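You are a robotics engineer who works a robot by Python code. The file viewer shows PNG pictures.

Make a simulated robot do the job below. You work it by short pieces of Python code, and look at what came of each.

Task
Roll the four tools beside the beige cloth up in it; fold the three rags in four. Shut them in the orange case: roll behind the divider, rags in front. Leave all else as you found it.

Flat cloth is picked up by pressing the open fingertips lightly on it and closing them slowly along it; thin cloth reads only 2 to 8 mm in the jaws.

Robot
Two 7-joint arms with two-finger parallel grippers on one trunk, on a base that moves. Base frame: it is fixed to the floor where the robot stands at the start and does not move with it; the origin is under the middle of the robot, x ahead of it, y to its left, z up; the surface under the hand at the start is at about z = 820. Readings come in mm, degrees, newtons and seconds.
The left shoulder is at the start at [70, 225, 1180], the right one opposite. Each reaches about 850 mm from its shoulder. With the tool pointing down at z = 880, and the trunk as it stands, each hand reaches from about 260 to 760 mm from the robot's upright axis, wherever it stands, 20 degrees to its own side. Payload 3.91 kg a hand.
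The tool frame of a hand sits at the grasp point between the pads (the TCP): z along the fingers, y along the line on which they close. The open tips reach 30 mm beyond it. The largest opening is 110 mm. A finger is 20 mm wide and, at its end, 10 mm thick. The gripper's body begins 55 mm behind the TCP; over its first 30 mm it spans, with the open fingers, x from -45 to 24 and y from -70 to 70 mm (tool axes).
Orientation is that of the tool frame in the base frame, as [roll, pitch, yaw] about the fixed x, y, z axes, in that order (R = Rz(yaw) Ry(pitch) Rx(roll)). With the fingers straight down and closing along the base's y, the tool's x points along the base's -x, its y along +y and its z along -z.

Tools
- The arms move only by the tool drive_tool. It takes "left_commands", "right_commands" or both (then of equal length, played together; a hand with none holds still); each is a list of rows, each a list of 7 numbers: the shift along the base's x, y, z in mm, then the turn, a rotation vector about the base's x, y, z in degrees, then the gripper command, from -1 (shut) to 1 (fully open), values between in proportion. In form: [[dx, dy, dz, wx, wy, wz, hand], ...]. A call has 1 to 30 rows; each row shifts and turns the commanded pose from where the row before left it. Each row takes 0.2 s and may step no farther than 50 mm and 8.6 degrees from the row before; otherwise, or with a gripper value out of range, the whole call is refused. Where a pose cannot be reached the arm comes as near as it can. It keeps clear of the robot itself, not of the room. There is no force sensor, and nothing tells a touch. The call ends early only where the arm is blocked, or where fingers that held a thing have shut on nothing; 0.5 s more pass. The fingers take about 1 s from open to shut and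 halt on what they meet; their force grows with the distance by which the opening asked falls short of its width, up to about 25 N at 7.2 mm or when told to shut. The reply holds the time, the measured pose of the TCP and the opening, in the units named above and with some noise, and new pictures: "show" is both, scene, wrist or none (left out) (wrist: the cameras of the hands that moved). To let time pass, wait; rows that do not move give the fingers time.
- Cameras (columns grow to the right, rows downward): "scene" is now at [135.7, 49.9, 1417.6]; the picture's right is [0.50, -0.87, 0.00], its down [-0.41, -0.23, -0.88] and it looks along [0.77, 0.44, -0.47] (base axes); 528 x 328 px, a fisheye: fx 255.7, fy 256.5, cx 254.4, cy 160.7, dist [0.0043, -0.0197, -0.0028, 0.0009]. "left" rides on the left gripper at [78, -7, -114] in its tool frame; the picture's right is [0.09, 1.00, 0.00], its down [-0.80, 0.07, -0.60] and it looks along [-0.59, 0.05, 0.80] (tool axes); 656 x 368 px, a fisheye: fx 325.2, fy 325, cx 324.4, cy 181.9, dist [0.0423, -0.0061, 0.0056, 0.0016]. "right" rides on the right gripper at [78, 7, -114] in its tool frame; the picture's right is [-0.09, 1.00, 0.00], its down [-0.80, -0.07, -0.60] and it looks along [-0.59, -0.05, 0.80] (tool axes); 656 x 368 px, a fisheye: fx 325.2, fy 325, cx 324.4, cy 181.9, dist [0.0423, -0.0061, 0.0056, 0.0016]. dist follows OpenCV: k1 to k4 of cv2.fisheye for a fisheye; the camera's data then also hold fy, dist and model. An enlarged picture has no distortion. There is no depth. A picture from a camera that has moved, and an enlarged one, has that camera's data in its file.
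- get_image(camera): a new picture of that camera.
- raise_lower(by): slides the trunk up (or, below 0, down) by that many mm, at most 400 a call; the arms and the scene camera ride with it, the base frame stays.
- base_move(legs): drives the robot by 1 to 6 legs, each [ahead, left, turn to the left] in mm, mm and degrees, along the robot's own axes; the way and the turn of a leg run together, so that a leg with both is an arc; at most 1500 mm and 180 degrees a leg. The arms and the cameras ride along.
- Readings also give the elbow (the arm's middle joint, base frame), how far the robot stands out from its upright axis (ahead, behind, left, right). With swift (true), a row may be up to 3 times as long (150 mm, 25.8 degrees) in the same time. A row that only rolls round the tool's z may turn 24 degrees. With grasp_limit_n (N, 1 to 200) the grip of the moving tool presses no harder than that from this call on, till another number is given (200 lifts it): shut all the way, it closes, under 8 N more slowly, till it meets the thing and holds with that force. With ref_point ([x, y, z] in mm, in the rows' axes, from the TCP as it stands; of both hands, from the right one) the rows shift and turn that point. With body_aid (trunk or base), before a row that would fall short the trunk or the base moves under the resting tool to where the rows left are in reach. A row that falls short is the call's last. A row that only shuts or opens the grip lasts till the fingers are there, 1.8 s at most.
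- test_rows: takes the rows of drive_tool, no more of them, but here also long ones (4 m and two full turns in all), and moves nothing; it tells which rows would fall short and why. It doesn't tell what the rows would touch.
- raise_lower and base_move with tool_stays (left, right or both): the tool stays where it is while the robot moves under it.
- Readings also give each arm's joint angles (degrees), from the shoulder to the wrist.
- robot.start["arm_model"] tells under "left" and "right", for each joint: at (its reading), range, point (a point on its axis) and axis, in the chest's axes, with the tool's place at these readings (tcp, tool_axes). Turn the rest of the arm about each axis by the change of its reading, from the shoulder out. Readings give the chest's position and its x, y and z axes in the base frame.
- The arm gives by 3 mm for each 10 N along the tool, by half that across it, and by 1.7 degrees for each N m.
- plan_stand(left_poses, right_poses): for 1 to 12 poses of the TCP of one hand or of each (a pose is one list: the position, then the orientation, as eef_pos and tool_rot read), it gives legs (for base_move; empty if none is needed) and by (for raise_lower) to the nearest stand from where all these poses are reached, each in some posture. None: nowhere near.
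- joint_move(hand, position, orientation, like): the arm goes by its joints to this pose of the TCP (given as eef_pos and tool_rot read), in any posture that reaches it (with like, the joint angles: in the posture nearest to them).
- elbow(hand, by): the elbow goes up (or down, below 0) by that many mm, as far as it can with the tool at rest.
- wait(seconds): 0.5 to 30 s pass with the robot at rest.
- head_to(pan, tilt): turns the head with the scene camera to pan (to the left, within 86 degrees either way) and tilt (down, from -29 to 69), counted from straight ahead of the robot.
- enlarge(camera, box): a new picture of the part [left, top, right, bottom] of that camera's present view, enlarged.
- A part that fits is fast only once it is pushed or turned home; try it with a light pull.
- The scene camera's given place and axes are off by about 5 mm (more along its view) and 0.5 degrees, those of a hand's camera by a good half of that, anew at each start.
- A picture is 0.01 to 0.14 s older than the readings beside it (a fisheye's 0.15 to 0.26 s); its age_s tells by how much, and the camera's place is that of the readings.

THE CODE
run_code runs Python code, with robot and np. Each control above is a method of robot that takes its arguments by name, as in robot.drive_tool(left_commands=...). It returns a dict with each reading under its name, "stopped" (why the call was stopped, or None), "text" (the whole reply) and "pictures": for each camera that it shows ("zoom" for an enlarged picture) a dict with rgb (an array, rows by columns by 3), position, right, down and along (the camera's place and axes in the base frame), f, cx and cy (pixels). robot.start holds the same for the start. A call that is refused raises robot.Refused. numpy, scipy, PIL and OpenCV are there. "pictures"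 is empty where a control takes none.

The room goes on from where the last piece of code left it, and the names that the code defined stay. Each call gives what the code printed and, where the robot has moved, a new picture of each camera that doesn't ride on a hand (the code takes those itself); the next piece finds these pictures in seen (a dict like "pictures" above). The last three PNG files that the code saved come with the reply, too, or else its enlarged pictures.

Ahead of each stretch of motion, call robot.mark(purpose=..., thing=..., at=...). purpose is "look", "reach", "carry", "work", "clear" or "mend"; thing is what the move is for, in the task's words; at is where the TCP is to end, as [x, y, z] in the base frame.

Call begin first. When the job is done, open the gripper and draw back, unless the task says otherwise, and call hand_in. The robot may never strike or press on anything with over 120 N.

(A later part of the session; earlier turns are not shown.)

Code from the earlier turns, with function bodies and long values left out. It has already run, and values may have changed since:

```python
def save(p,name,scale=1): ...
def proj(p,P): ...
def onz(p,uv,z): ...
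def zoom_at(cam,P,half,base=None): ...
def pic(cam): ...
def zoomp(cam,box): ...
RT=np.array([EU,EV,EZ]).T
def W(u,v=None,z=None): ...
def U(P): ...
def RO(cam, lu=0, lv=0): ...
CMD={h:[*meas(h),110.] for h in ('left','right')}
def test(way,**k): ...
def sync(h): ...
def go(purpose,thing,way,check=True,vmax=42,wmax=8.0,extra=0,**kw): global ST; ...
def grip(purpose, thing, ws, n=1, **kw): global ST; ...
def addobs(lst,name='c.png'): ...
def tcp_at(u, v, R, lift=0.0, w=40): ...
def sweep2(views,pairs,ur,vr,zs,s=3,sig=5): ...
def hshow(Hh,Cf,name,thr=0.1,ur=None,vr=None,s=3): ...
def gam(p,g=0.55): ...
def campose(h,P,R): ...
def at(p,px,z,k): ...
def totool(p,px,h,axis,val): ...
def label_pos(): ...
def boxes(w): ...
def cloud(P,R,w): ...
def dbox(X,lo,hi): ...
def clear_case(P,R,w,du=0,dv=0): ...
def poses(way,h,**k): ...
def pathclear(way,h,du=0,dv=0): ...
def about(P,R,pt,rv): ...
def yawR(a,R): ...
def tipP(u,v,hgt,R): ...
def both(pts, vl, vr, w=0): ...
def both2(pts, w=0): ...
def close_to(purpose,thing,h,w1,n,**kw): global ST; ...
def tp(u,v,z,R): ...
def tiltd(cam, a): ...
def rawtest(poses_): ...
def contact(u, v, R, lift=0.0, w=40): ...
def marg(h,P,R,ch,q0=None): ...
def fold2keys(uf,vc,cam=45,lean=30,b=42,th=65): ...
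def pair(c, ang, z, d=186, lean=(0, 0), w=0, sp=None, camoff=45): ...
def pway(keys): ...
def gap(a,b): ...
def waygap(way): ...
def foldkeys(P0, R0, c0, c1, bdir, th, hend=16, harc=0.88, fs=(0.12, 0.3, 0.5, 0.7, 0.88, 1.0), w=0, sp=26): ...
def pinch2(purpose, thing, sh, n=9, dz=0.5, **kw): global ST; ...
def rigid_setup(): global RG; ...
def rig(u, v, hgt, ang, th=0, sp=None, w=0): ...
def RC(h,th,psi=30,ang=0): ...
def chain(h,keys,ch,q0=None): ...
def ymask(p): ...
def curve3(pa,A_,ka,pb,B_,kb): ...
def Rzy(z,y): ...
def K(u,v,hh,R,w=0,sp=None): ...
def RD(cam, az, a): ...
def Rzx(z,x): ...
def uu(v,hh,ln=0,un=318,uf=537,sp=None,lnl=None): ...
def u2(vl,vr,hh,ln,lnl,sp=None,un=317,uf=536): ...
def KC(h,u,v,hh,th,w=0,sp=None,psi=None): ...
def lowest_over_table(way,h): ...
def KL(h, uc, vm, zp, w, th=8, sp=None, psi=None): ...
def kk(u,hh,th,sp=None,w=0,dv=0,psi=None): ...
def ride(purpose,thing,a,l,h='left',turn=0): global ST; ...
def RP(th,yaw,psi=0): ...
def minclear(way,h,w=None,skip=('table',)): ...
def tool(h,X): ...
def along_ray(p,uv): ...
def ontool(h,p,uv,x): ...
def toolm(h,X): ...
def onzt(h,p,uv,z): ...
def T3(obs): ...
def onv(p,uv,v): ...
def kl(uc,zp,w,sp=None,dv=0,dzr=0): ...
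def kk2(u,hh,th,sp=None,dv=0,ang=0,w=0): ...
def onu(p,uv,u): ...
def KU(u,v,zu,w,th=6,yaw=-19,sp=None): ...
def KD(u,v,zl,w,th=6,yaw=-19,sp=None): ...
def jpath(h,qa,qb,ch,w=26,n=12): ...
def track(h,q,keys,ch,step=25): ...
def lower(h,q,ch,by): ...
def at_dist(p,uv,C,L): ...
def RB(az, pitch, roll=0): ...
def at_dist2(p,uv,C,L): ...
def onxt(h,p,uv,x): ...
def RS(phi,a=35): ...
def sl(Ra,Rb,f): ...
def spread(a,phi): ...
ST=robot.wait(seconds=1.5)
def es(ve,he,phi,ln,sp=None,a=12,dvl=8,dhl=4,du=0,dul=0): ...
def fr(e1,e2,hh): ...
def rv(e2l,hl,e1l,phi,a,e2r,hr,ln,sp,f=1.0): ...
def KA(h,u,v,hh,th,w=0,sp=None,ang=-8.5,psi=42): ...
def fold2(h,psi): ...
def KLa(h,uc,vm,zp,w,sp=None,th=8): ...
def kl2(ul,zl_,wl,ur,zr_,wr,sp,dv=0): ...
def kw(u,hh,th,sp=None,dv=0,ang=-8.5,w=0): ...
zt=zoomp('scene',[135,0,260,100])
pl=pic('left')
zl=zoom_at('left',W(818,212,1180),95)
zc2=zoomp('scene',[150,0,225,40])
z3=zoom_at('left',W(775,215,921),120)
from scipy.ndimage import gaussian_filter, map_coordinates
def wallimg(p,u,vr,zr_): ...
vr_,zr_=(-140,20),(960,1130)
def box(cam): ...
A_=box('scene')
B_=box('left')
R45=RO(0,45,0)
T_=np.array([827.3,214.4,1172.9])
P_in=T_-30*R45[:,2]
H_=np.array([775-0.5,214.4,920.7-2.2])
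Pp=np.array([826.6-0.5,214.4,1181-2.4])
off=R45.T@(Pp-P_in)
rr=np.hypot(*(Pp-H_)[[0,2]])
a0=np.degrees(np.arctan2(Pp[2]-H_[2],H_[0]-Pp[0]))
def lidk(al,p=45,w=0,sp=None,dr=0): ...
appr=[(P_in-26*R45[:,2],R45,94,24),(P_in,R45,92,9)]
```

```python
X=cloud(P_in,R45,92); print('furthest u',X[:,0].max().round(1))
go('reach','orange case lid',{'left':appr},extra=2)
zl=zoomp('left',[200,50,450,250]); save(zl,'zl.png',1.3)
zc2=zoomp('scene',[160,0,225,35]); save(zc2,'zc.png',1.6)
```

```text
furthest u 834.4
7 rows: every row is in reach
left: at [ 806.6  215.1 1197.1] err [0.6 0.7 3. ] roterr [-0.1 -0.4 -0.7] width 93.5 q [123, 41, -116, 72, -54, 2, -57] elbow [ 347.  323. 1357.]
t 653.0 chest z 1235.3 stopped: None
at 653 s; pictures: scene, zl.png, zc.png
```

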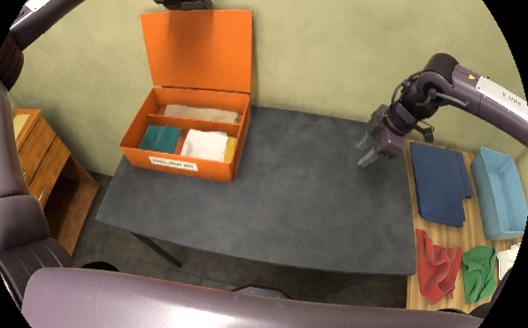

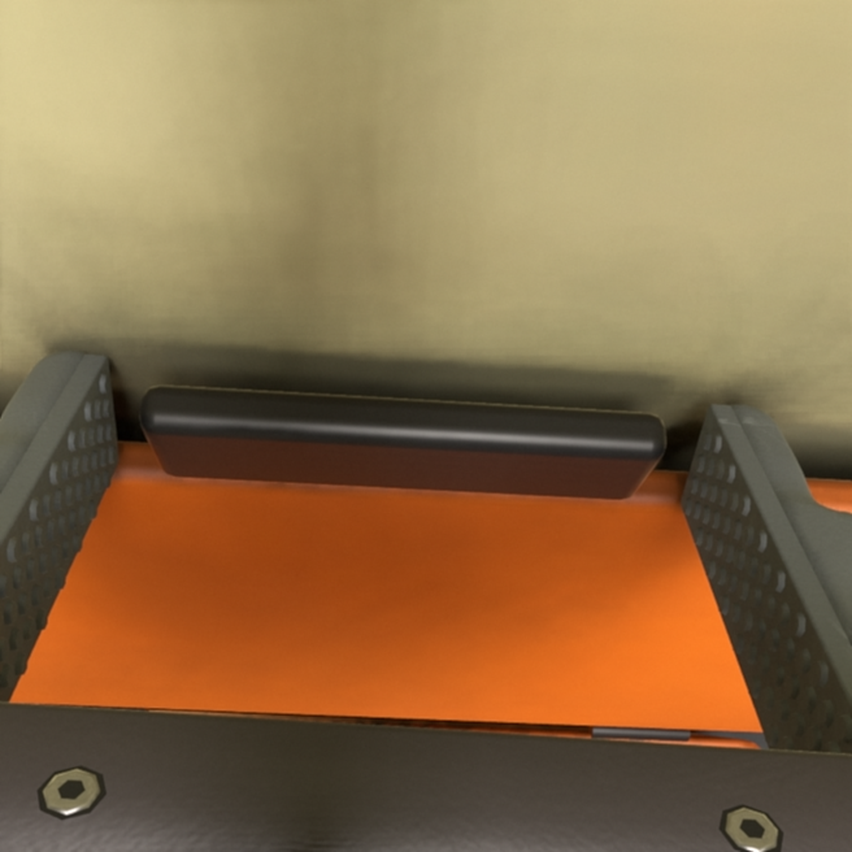

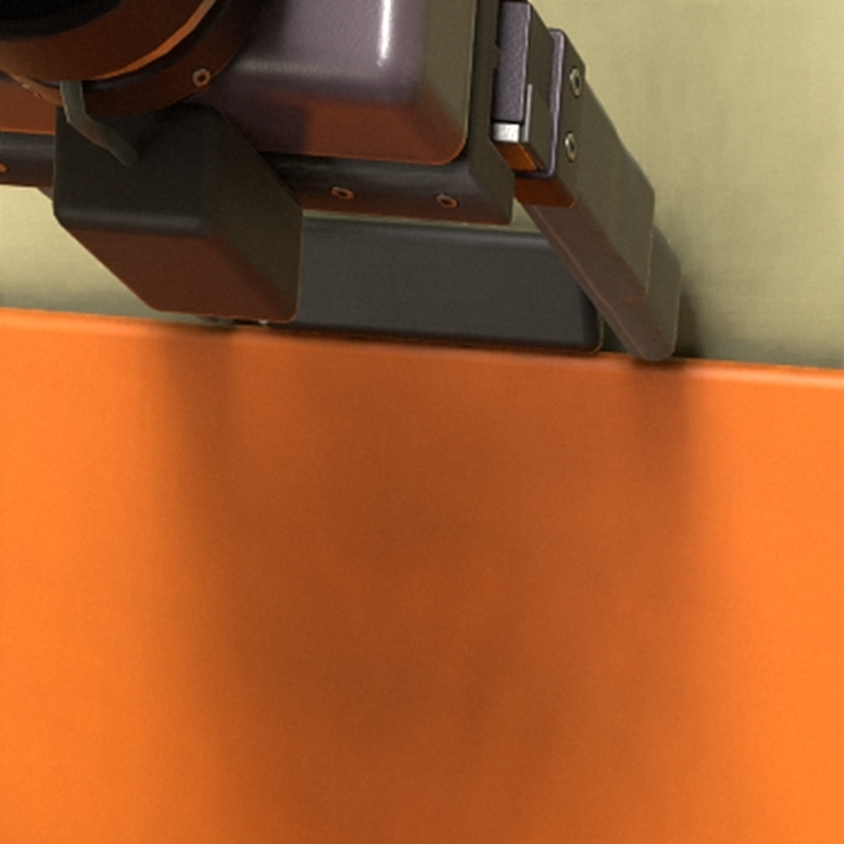

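```python
grip('reach','orange case lid',{'left':62})
print(ST['left_width'])
assert 72<ST['left_width']<82
go('work','orange case lid',{'left':[lidk(97,45,62,8),lidk(90,45.5,62,16),lidk(82,46,62,20),lidk(74,46.5,62,20)]})
zl=zoomp('left',[200,50,450,250]); save(zl,'zl.png',1.3)
zc2=zoom_at('scene',W(700,215,1175),35); save(zc2,'zc.png',1.6)
```

```text
left: at [ 806.4  215.7 1197. ] err [0.3 1.3 2.9] roterr [-0.3 -0.4 -0.6] width 79.8 q [123, 41, -116, 72, -53, 1, -57] elbow [ 347.  324. 1356.]
t 653.8 chest z 1235.3 stopped: None
79.8
9 rows: every row is in reach
left: at [ 681.6  214.4 1191.8] err [-0.2 -0.   2.4] roterr [-0.1 -0.7  0.2] width 79.8 q [134, 60, -117, 104, -63, -6, -47] elbow [ 269.  388. 1346.]
t 656.1 chest z 1235.8 stopped: None
at 656 s; pictures: scene, zl.png, zc.png
```

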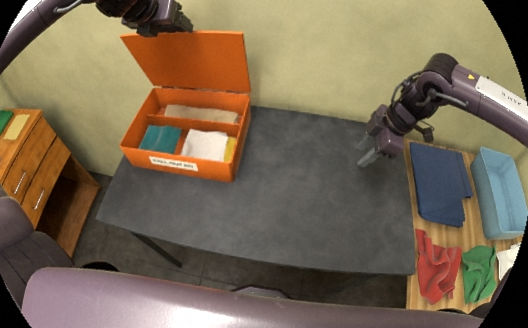

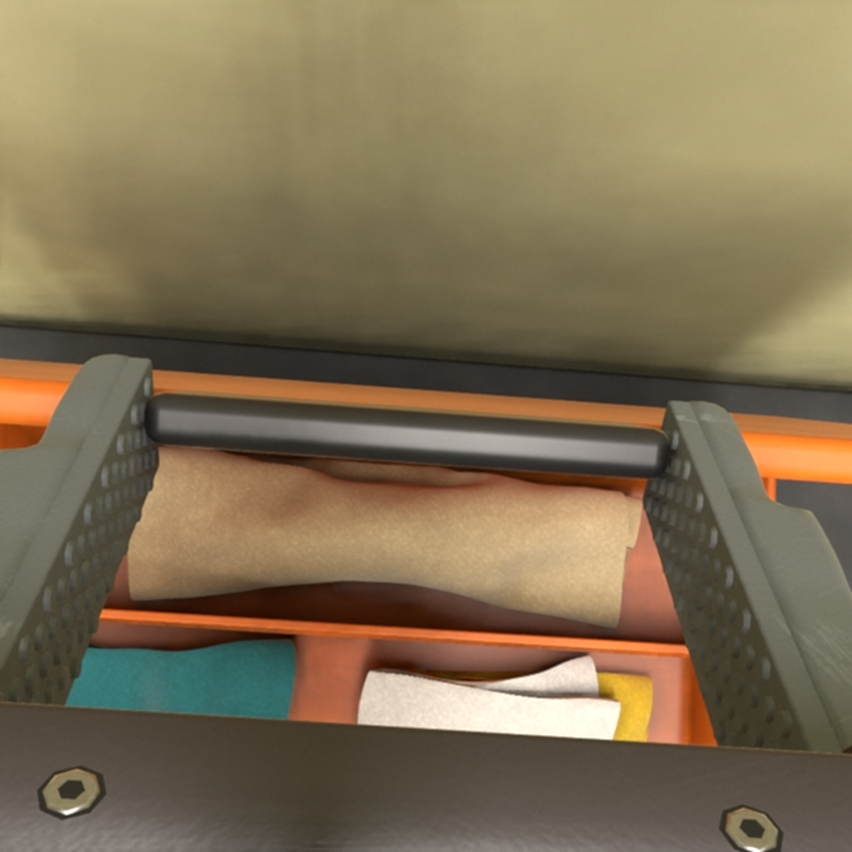

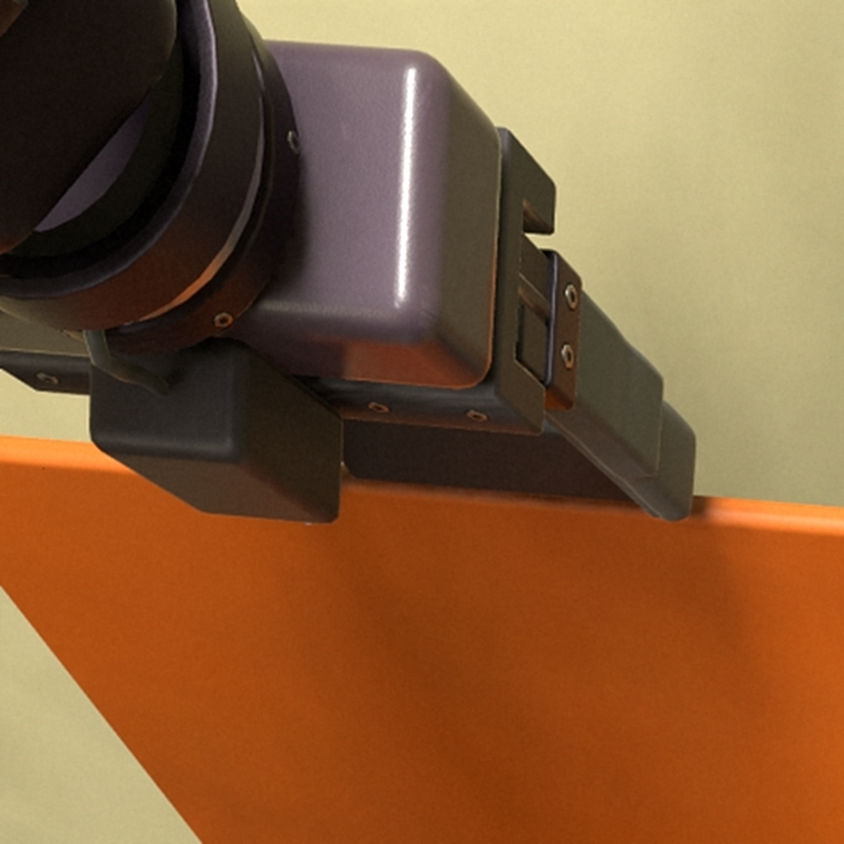

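```python
arc=[lidk(al,45+8*(a0-al)/a0,62,sp) for al,sp in ((66,22),(57,26),(48,26),(39,26),(30,26),(21,24),(13,20),(6,14),(2.5,8))]
go('work','orange case lid',{'left':arc},extra=1)
zl=zoomp('left',[200,50,450,250]); save(zl,'zl.png',1.3)
ps=pic('scene'); save(ps,'s.png',2)
zc2=zoom_at('scene',W(560,100,900),30); save(zc2,'zc.png',1.6)
```

```text
16 rows: every row is in reach
left: at [491.5 215.8 952.3] err [-0.4  1.4  4.1] roterr [ 0.2 -0.7 -0.1] width 79.8 q [112, 95, -130, 138, -44, -37, -64] elbow [ 138.  438. 1220.]
t 659.8 chest z 1235.8 stopped: None
at 660 s; pictures: scene, zl.png, s.png, zc.png
```

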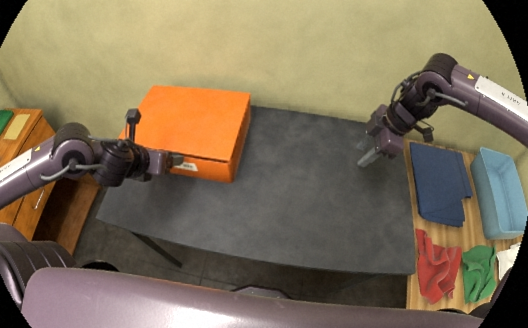

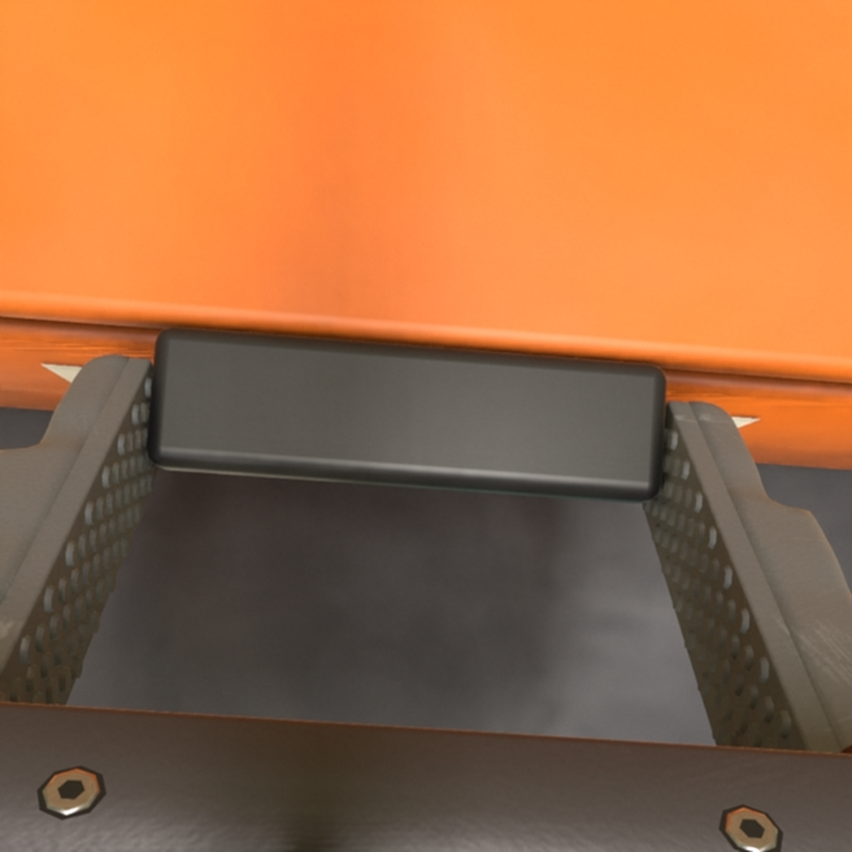

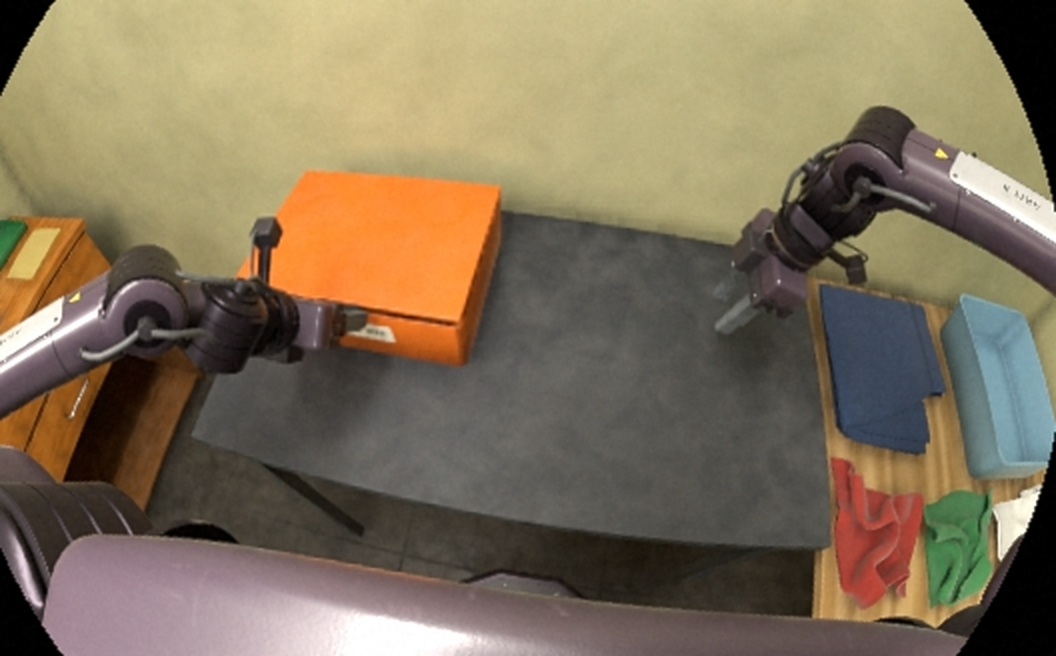

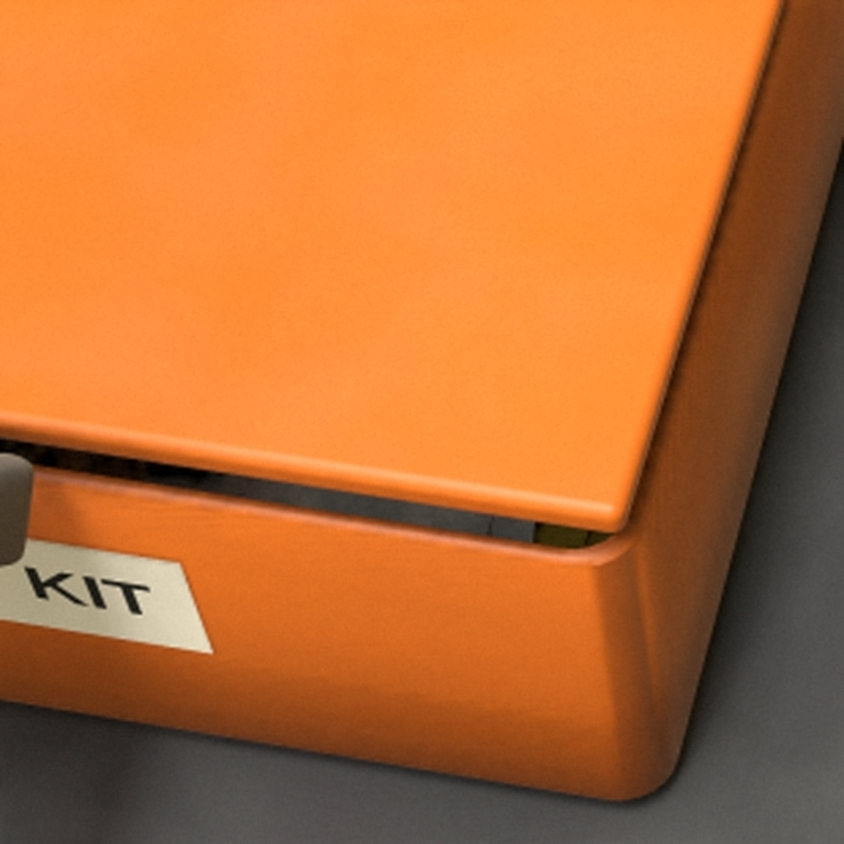

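```python
go('work','orange case lid',{'left':[lidk(-0.9,53,62,4)]},extra=1)
zc2=zoom_at('scene',W(560,100,900),30); save(zc2,'zc.png',1.6)
zl=zoomp('left',[200,50,450,250]); save(zl,'zl.png',1.3)
```

```text
4 rows: every row is in reach
left: at [491.1 215.8 941.4] err [-0.6  1.4  8.9] roterr [ 0.2 -1.4 -0. ] width 79.4 q [110, 94, -132, 137, -39, -38, -67] elbow [ 140.  437. 1221.]
t 660.9 chest z 1235.9 stopped: None
at 661 s; pictures: scene, zc.png, zl.png
```

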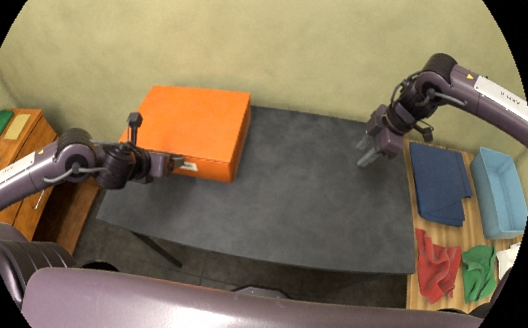

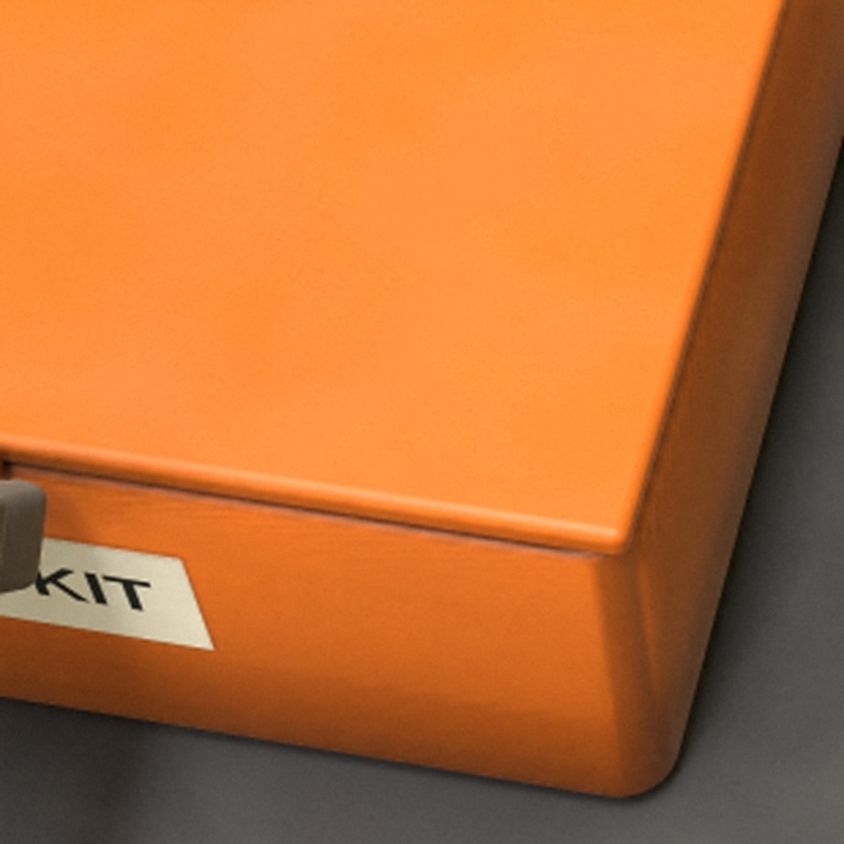

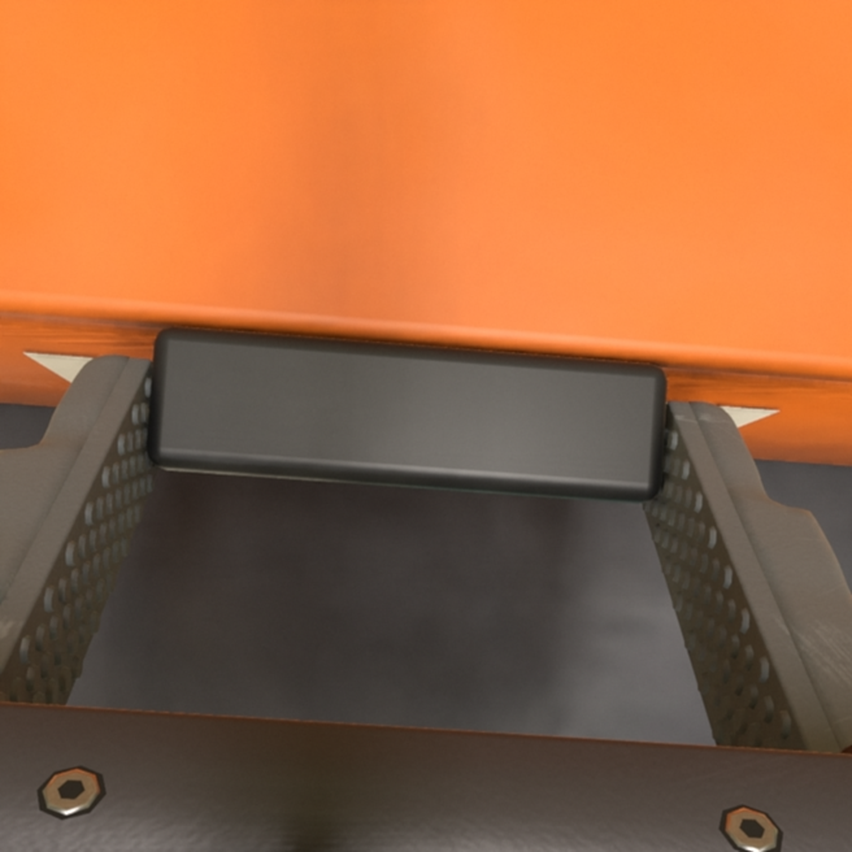

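```python
z1=zoom_at('scene',W(530,70,918),12); save(z1,'z1.png',1.6)
z2=zoom_at('scene',W(650,50,918),50); save(z2,'z2.png',1.6)
z3=zoom_at('scene',W(765,55,918),12); save(z3,'z3.png',1.6)
```

```text
at 661 s; pictures: z1.png, z2.png, z3.png
```

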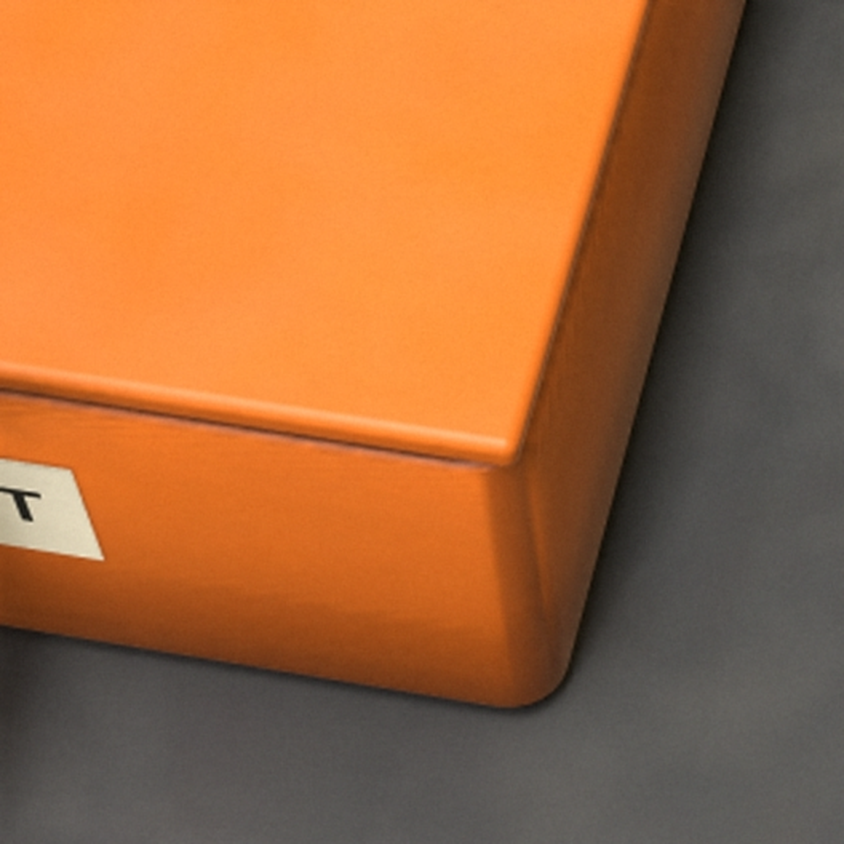

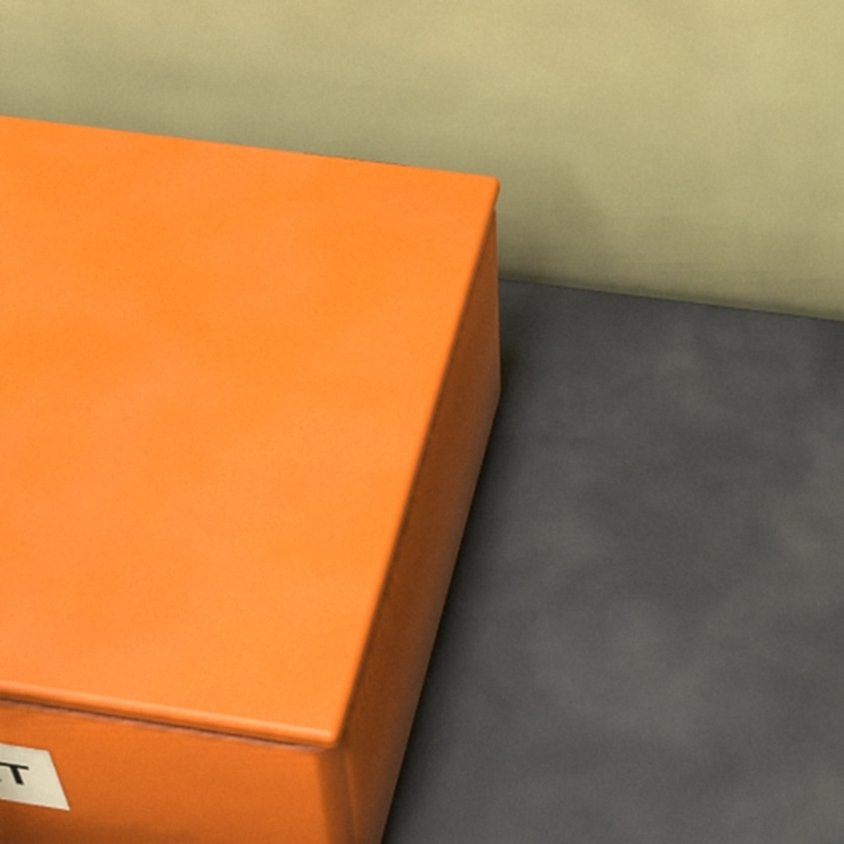

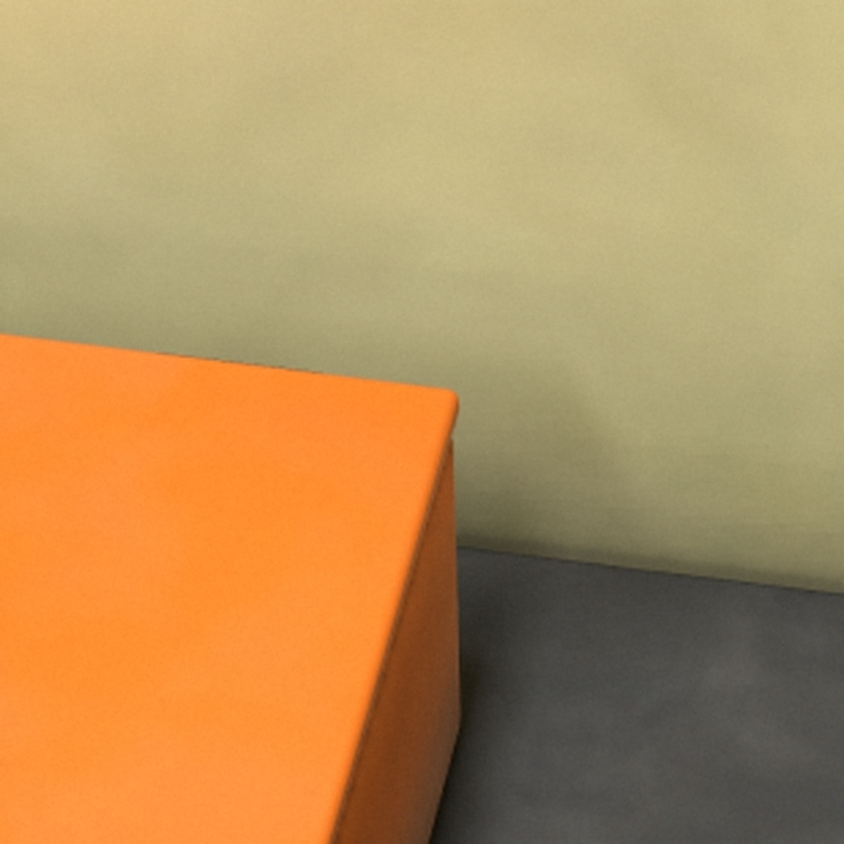

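```python
print('front corner',onu(z2,np.array((333,737))/1.6,524),'rear corner',onu(z2,np.array((496,181))/1.6,773))
P_,R_,_=CMD['left']
go('clear','orange case lid',{'left':[(P_+[0,0,3.5],R_,62,4)]})
grip('clear','orange case lid',{'left':102})
P_,R_,_=CMD['left']
way={'left':[(P_+[-28,0,22],R_,104,16),K(440,225,175,RO(0,18,-8),104,24)]}
test(way)
```

```text
front corner [524.   51.6 926. ] rear corner [773.   51.3 923.3]
1 rows: every row is in reach
left: at [491.2 215.9 941.5] err [-0.5  1.5  5.5] roterr [ 0.2 -1.  -0.1] width 79.4 q [110, 94, -131, 137, -40, -38, -66] elbow [ 140.  437. 1221.]
t 661.4 chest z 1235.7 stopped: None
left: at [492.  215.4 938.1] err [0.3 1.  2.1] roterr [-0.1  0.1 -0.7] width 101.5 q [110, 94, -131, 136, -41, -36, -66] elbow [ 144.  437. 1222.]
t 662.7 chest z 1235.8 stopped: None
6 rows: every row is in reach
at 663 s; pictures: scene
```

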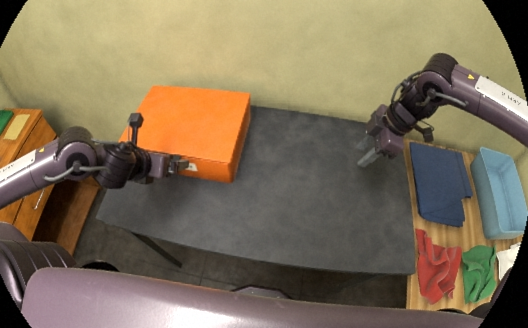

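```python
go('clear','orange case lid',way,extra=1)
pl=pic('left'); save(pl,'l.png',1.5)
zs=zoomp('scene',[105,70,265,200]); save(zs,'zs.png',1.8)
ps=pic('scene'); save(ps,'s.png',2)
```

```text
6 rows: every row is in reach
left: at [ 430.8  230.4 1027.1] err [-0.   1.3  2.5] roterr [-0.2 -0.2 -0.5] width 104.5 q [114, 98, -101, 140, -81, 1, -49] elbow [ 121.  437. 1222.]
t 664.6 chest z 1235.6 stopped: None
at 665 s; pictures: scene, l.png, zs.png, s.png
```

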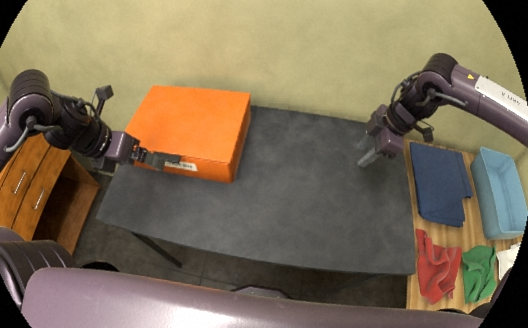

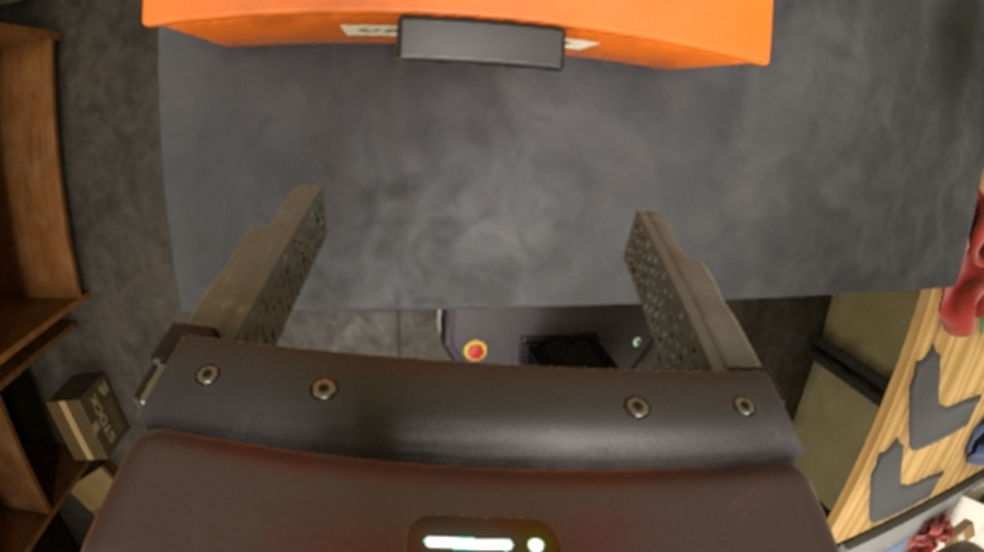

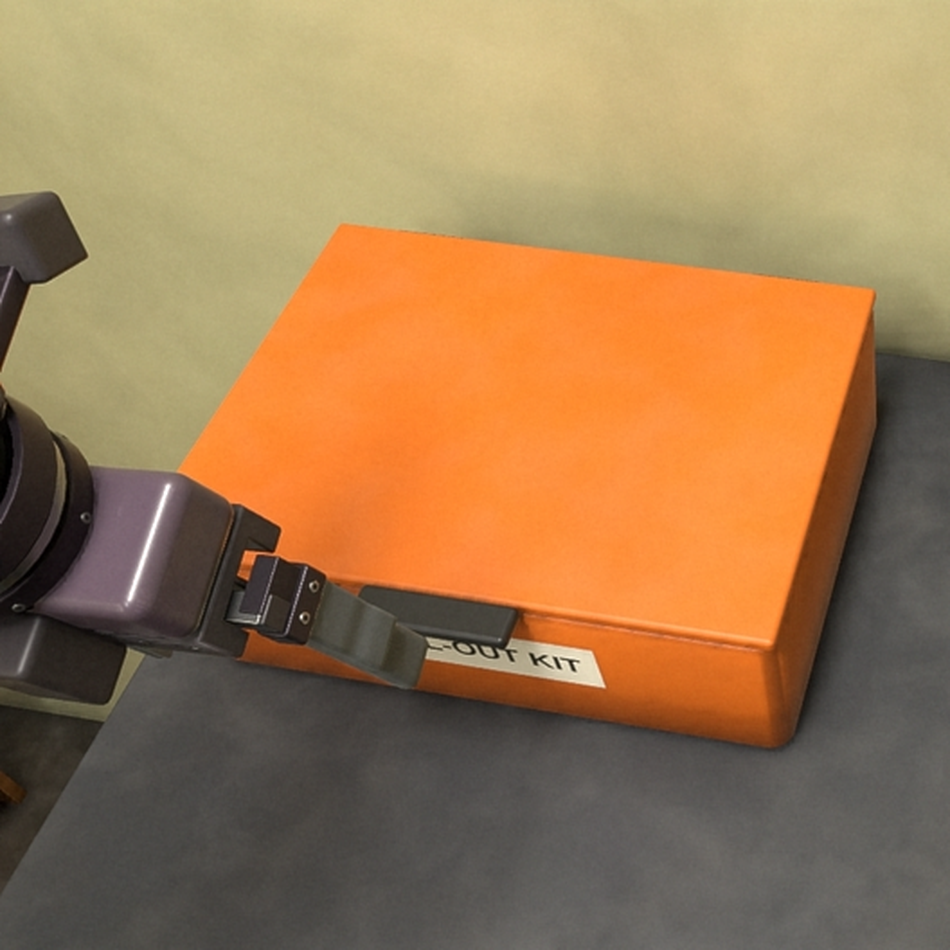

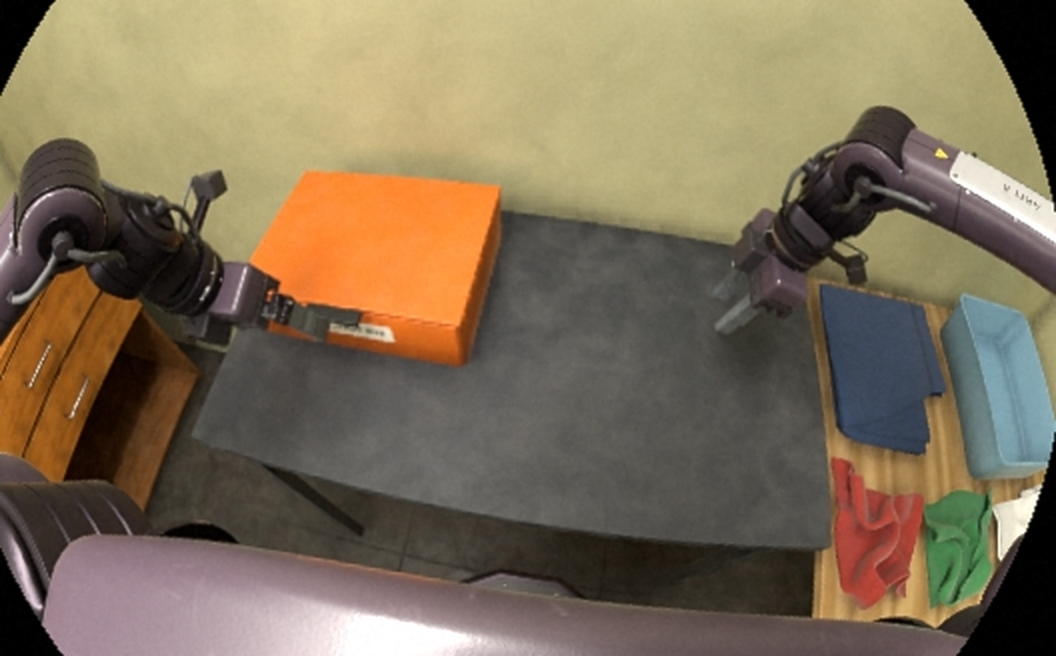

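Request:
hand_in()

```text
Handed in.
```

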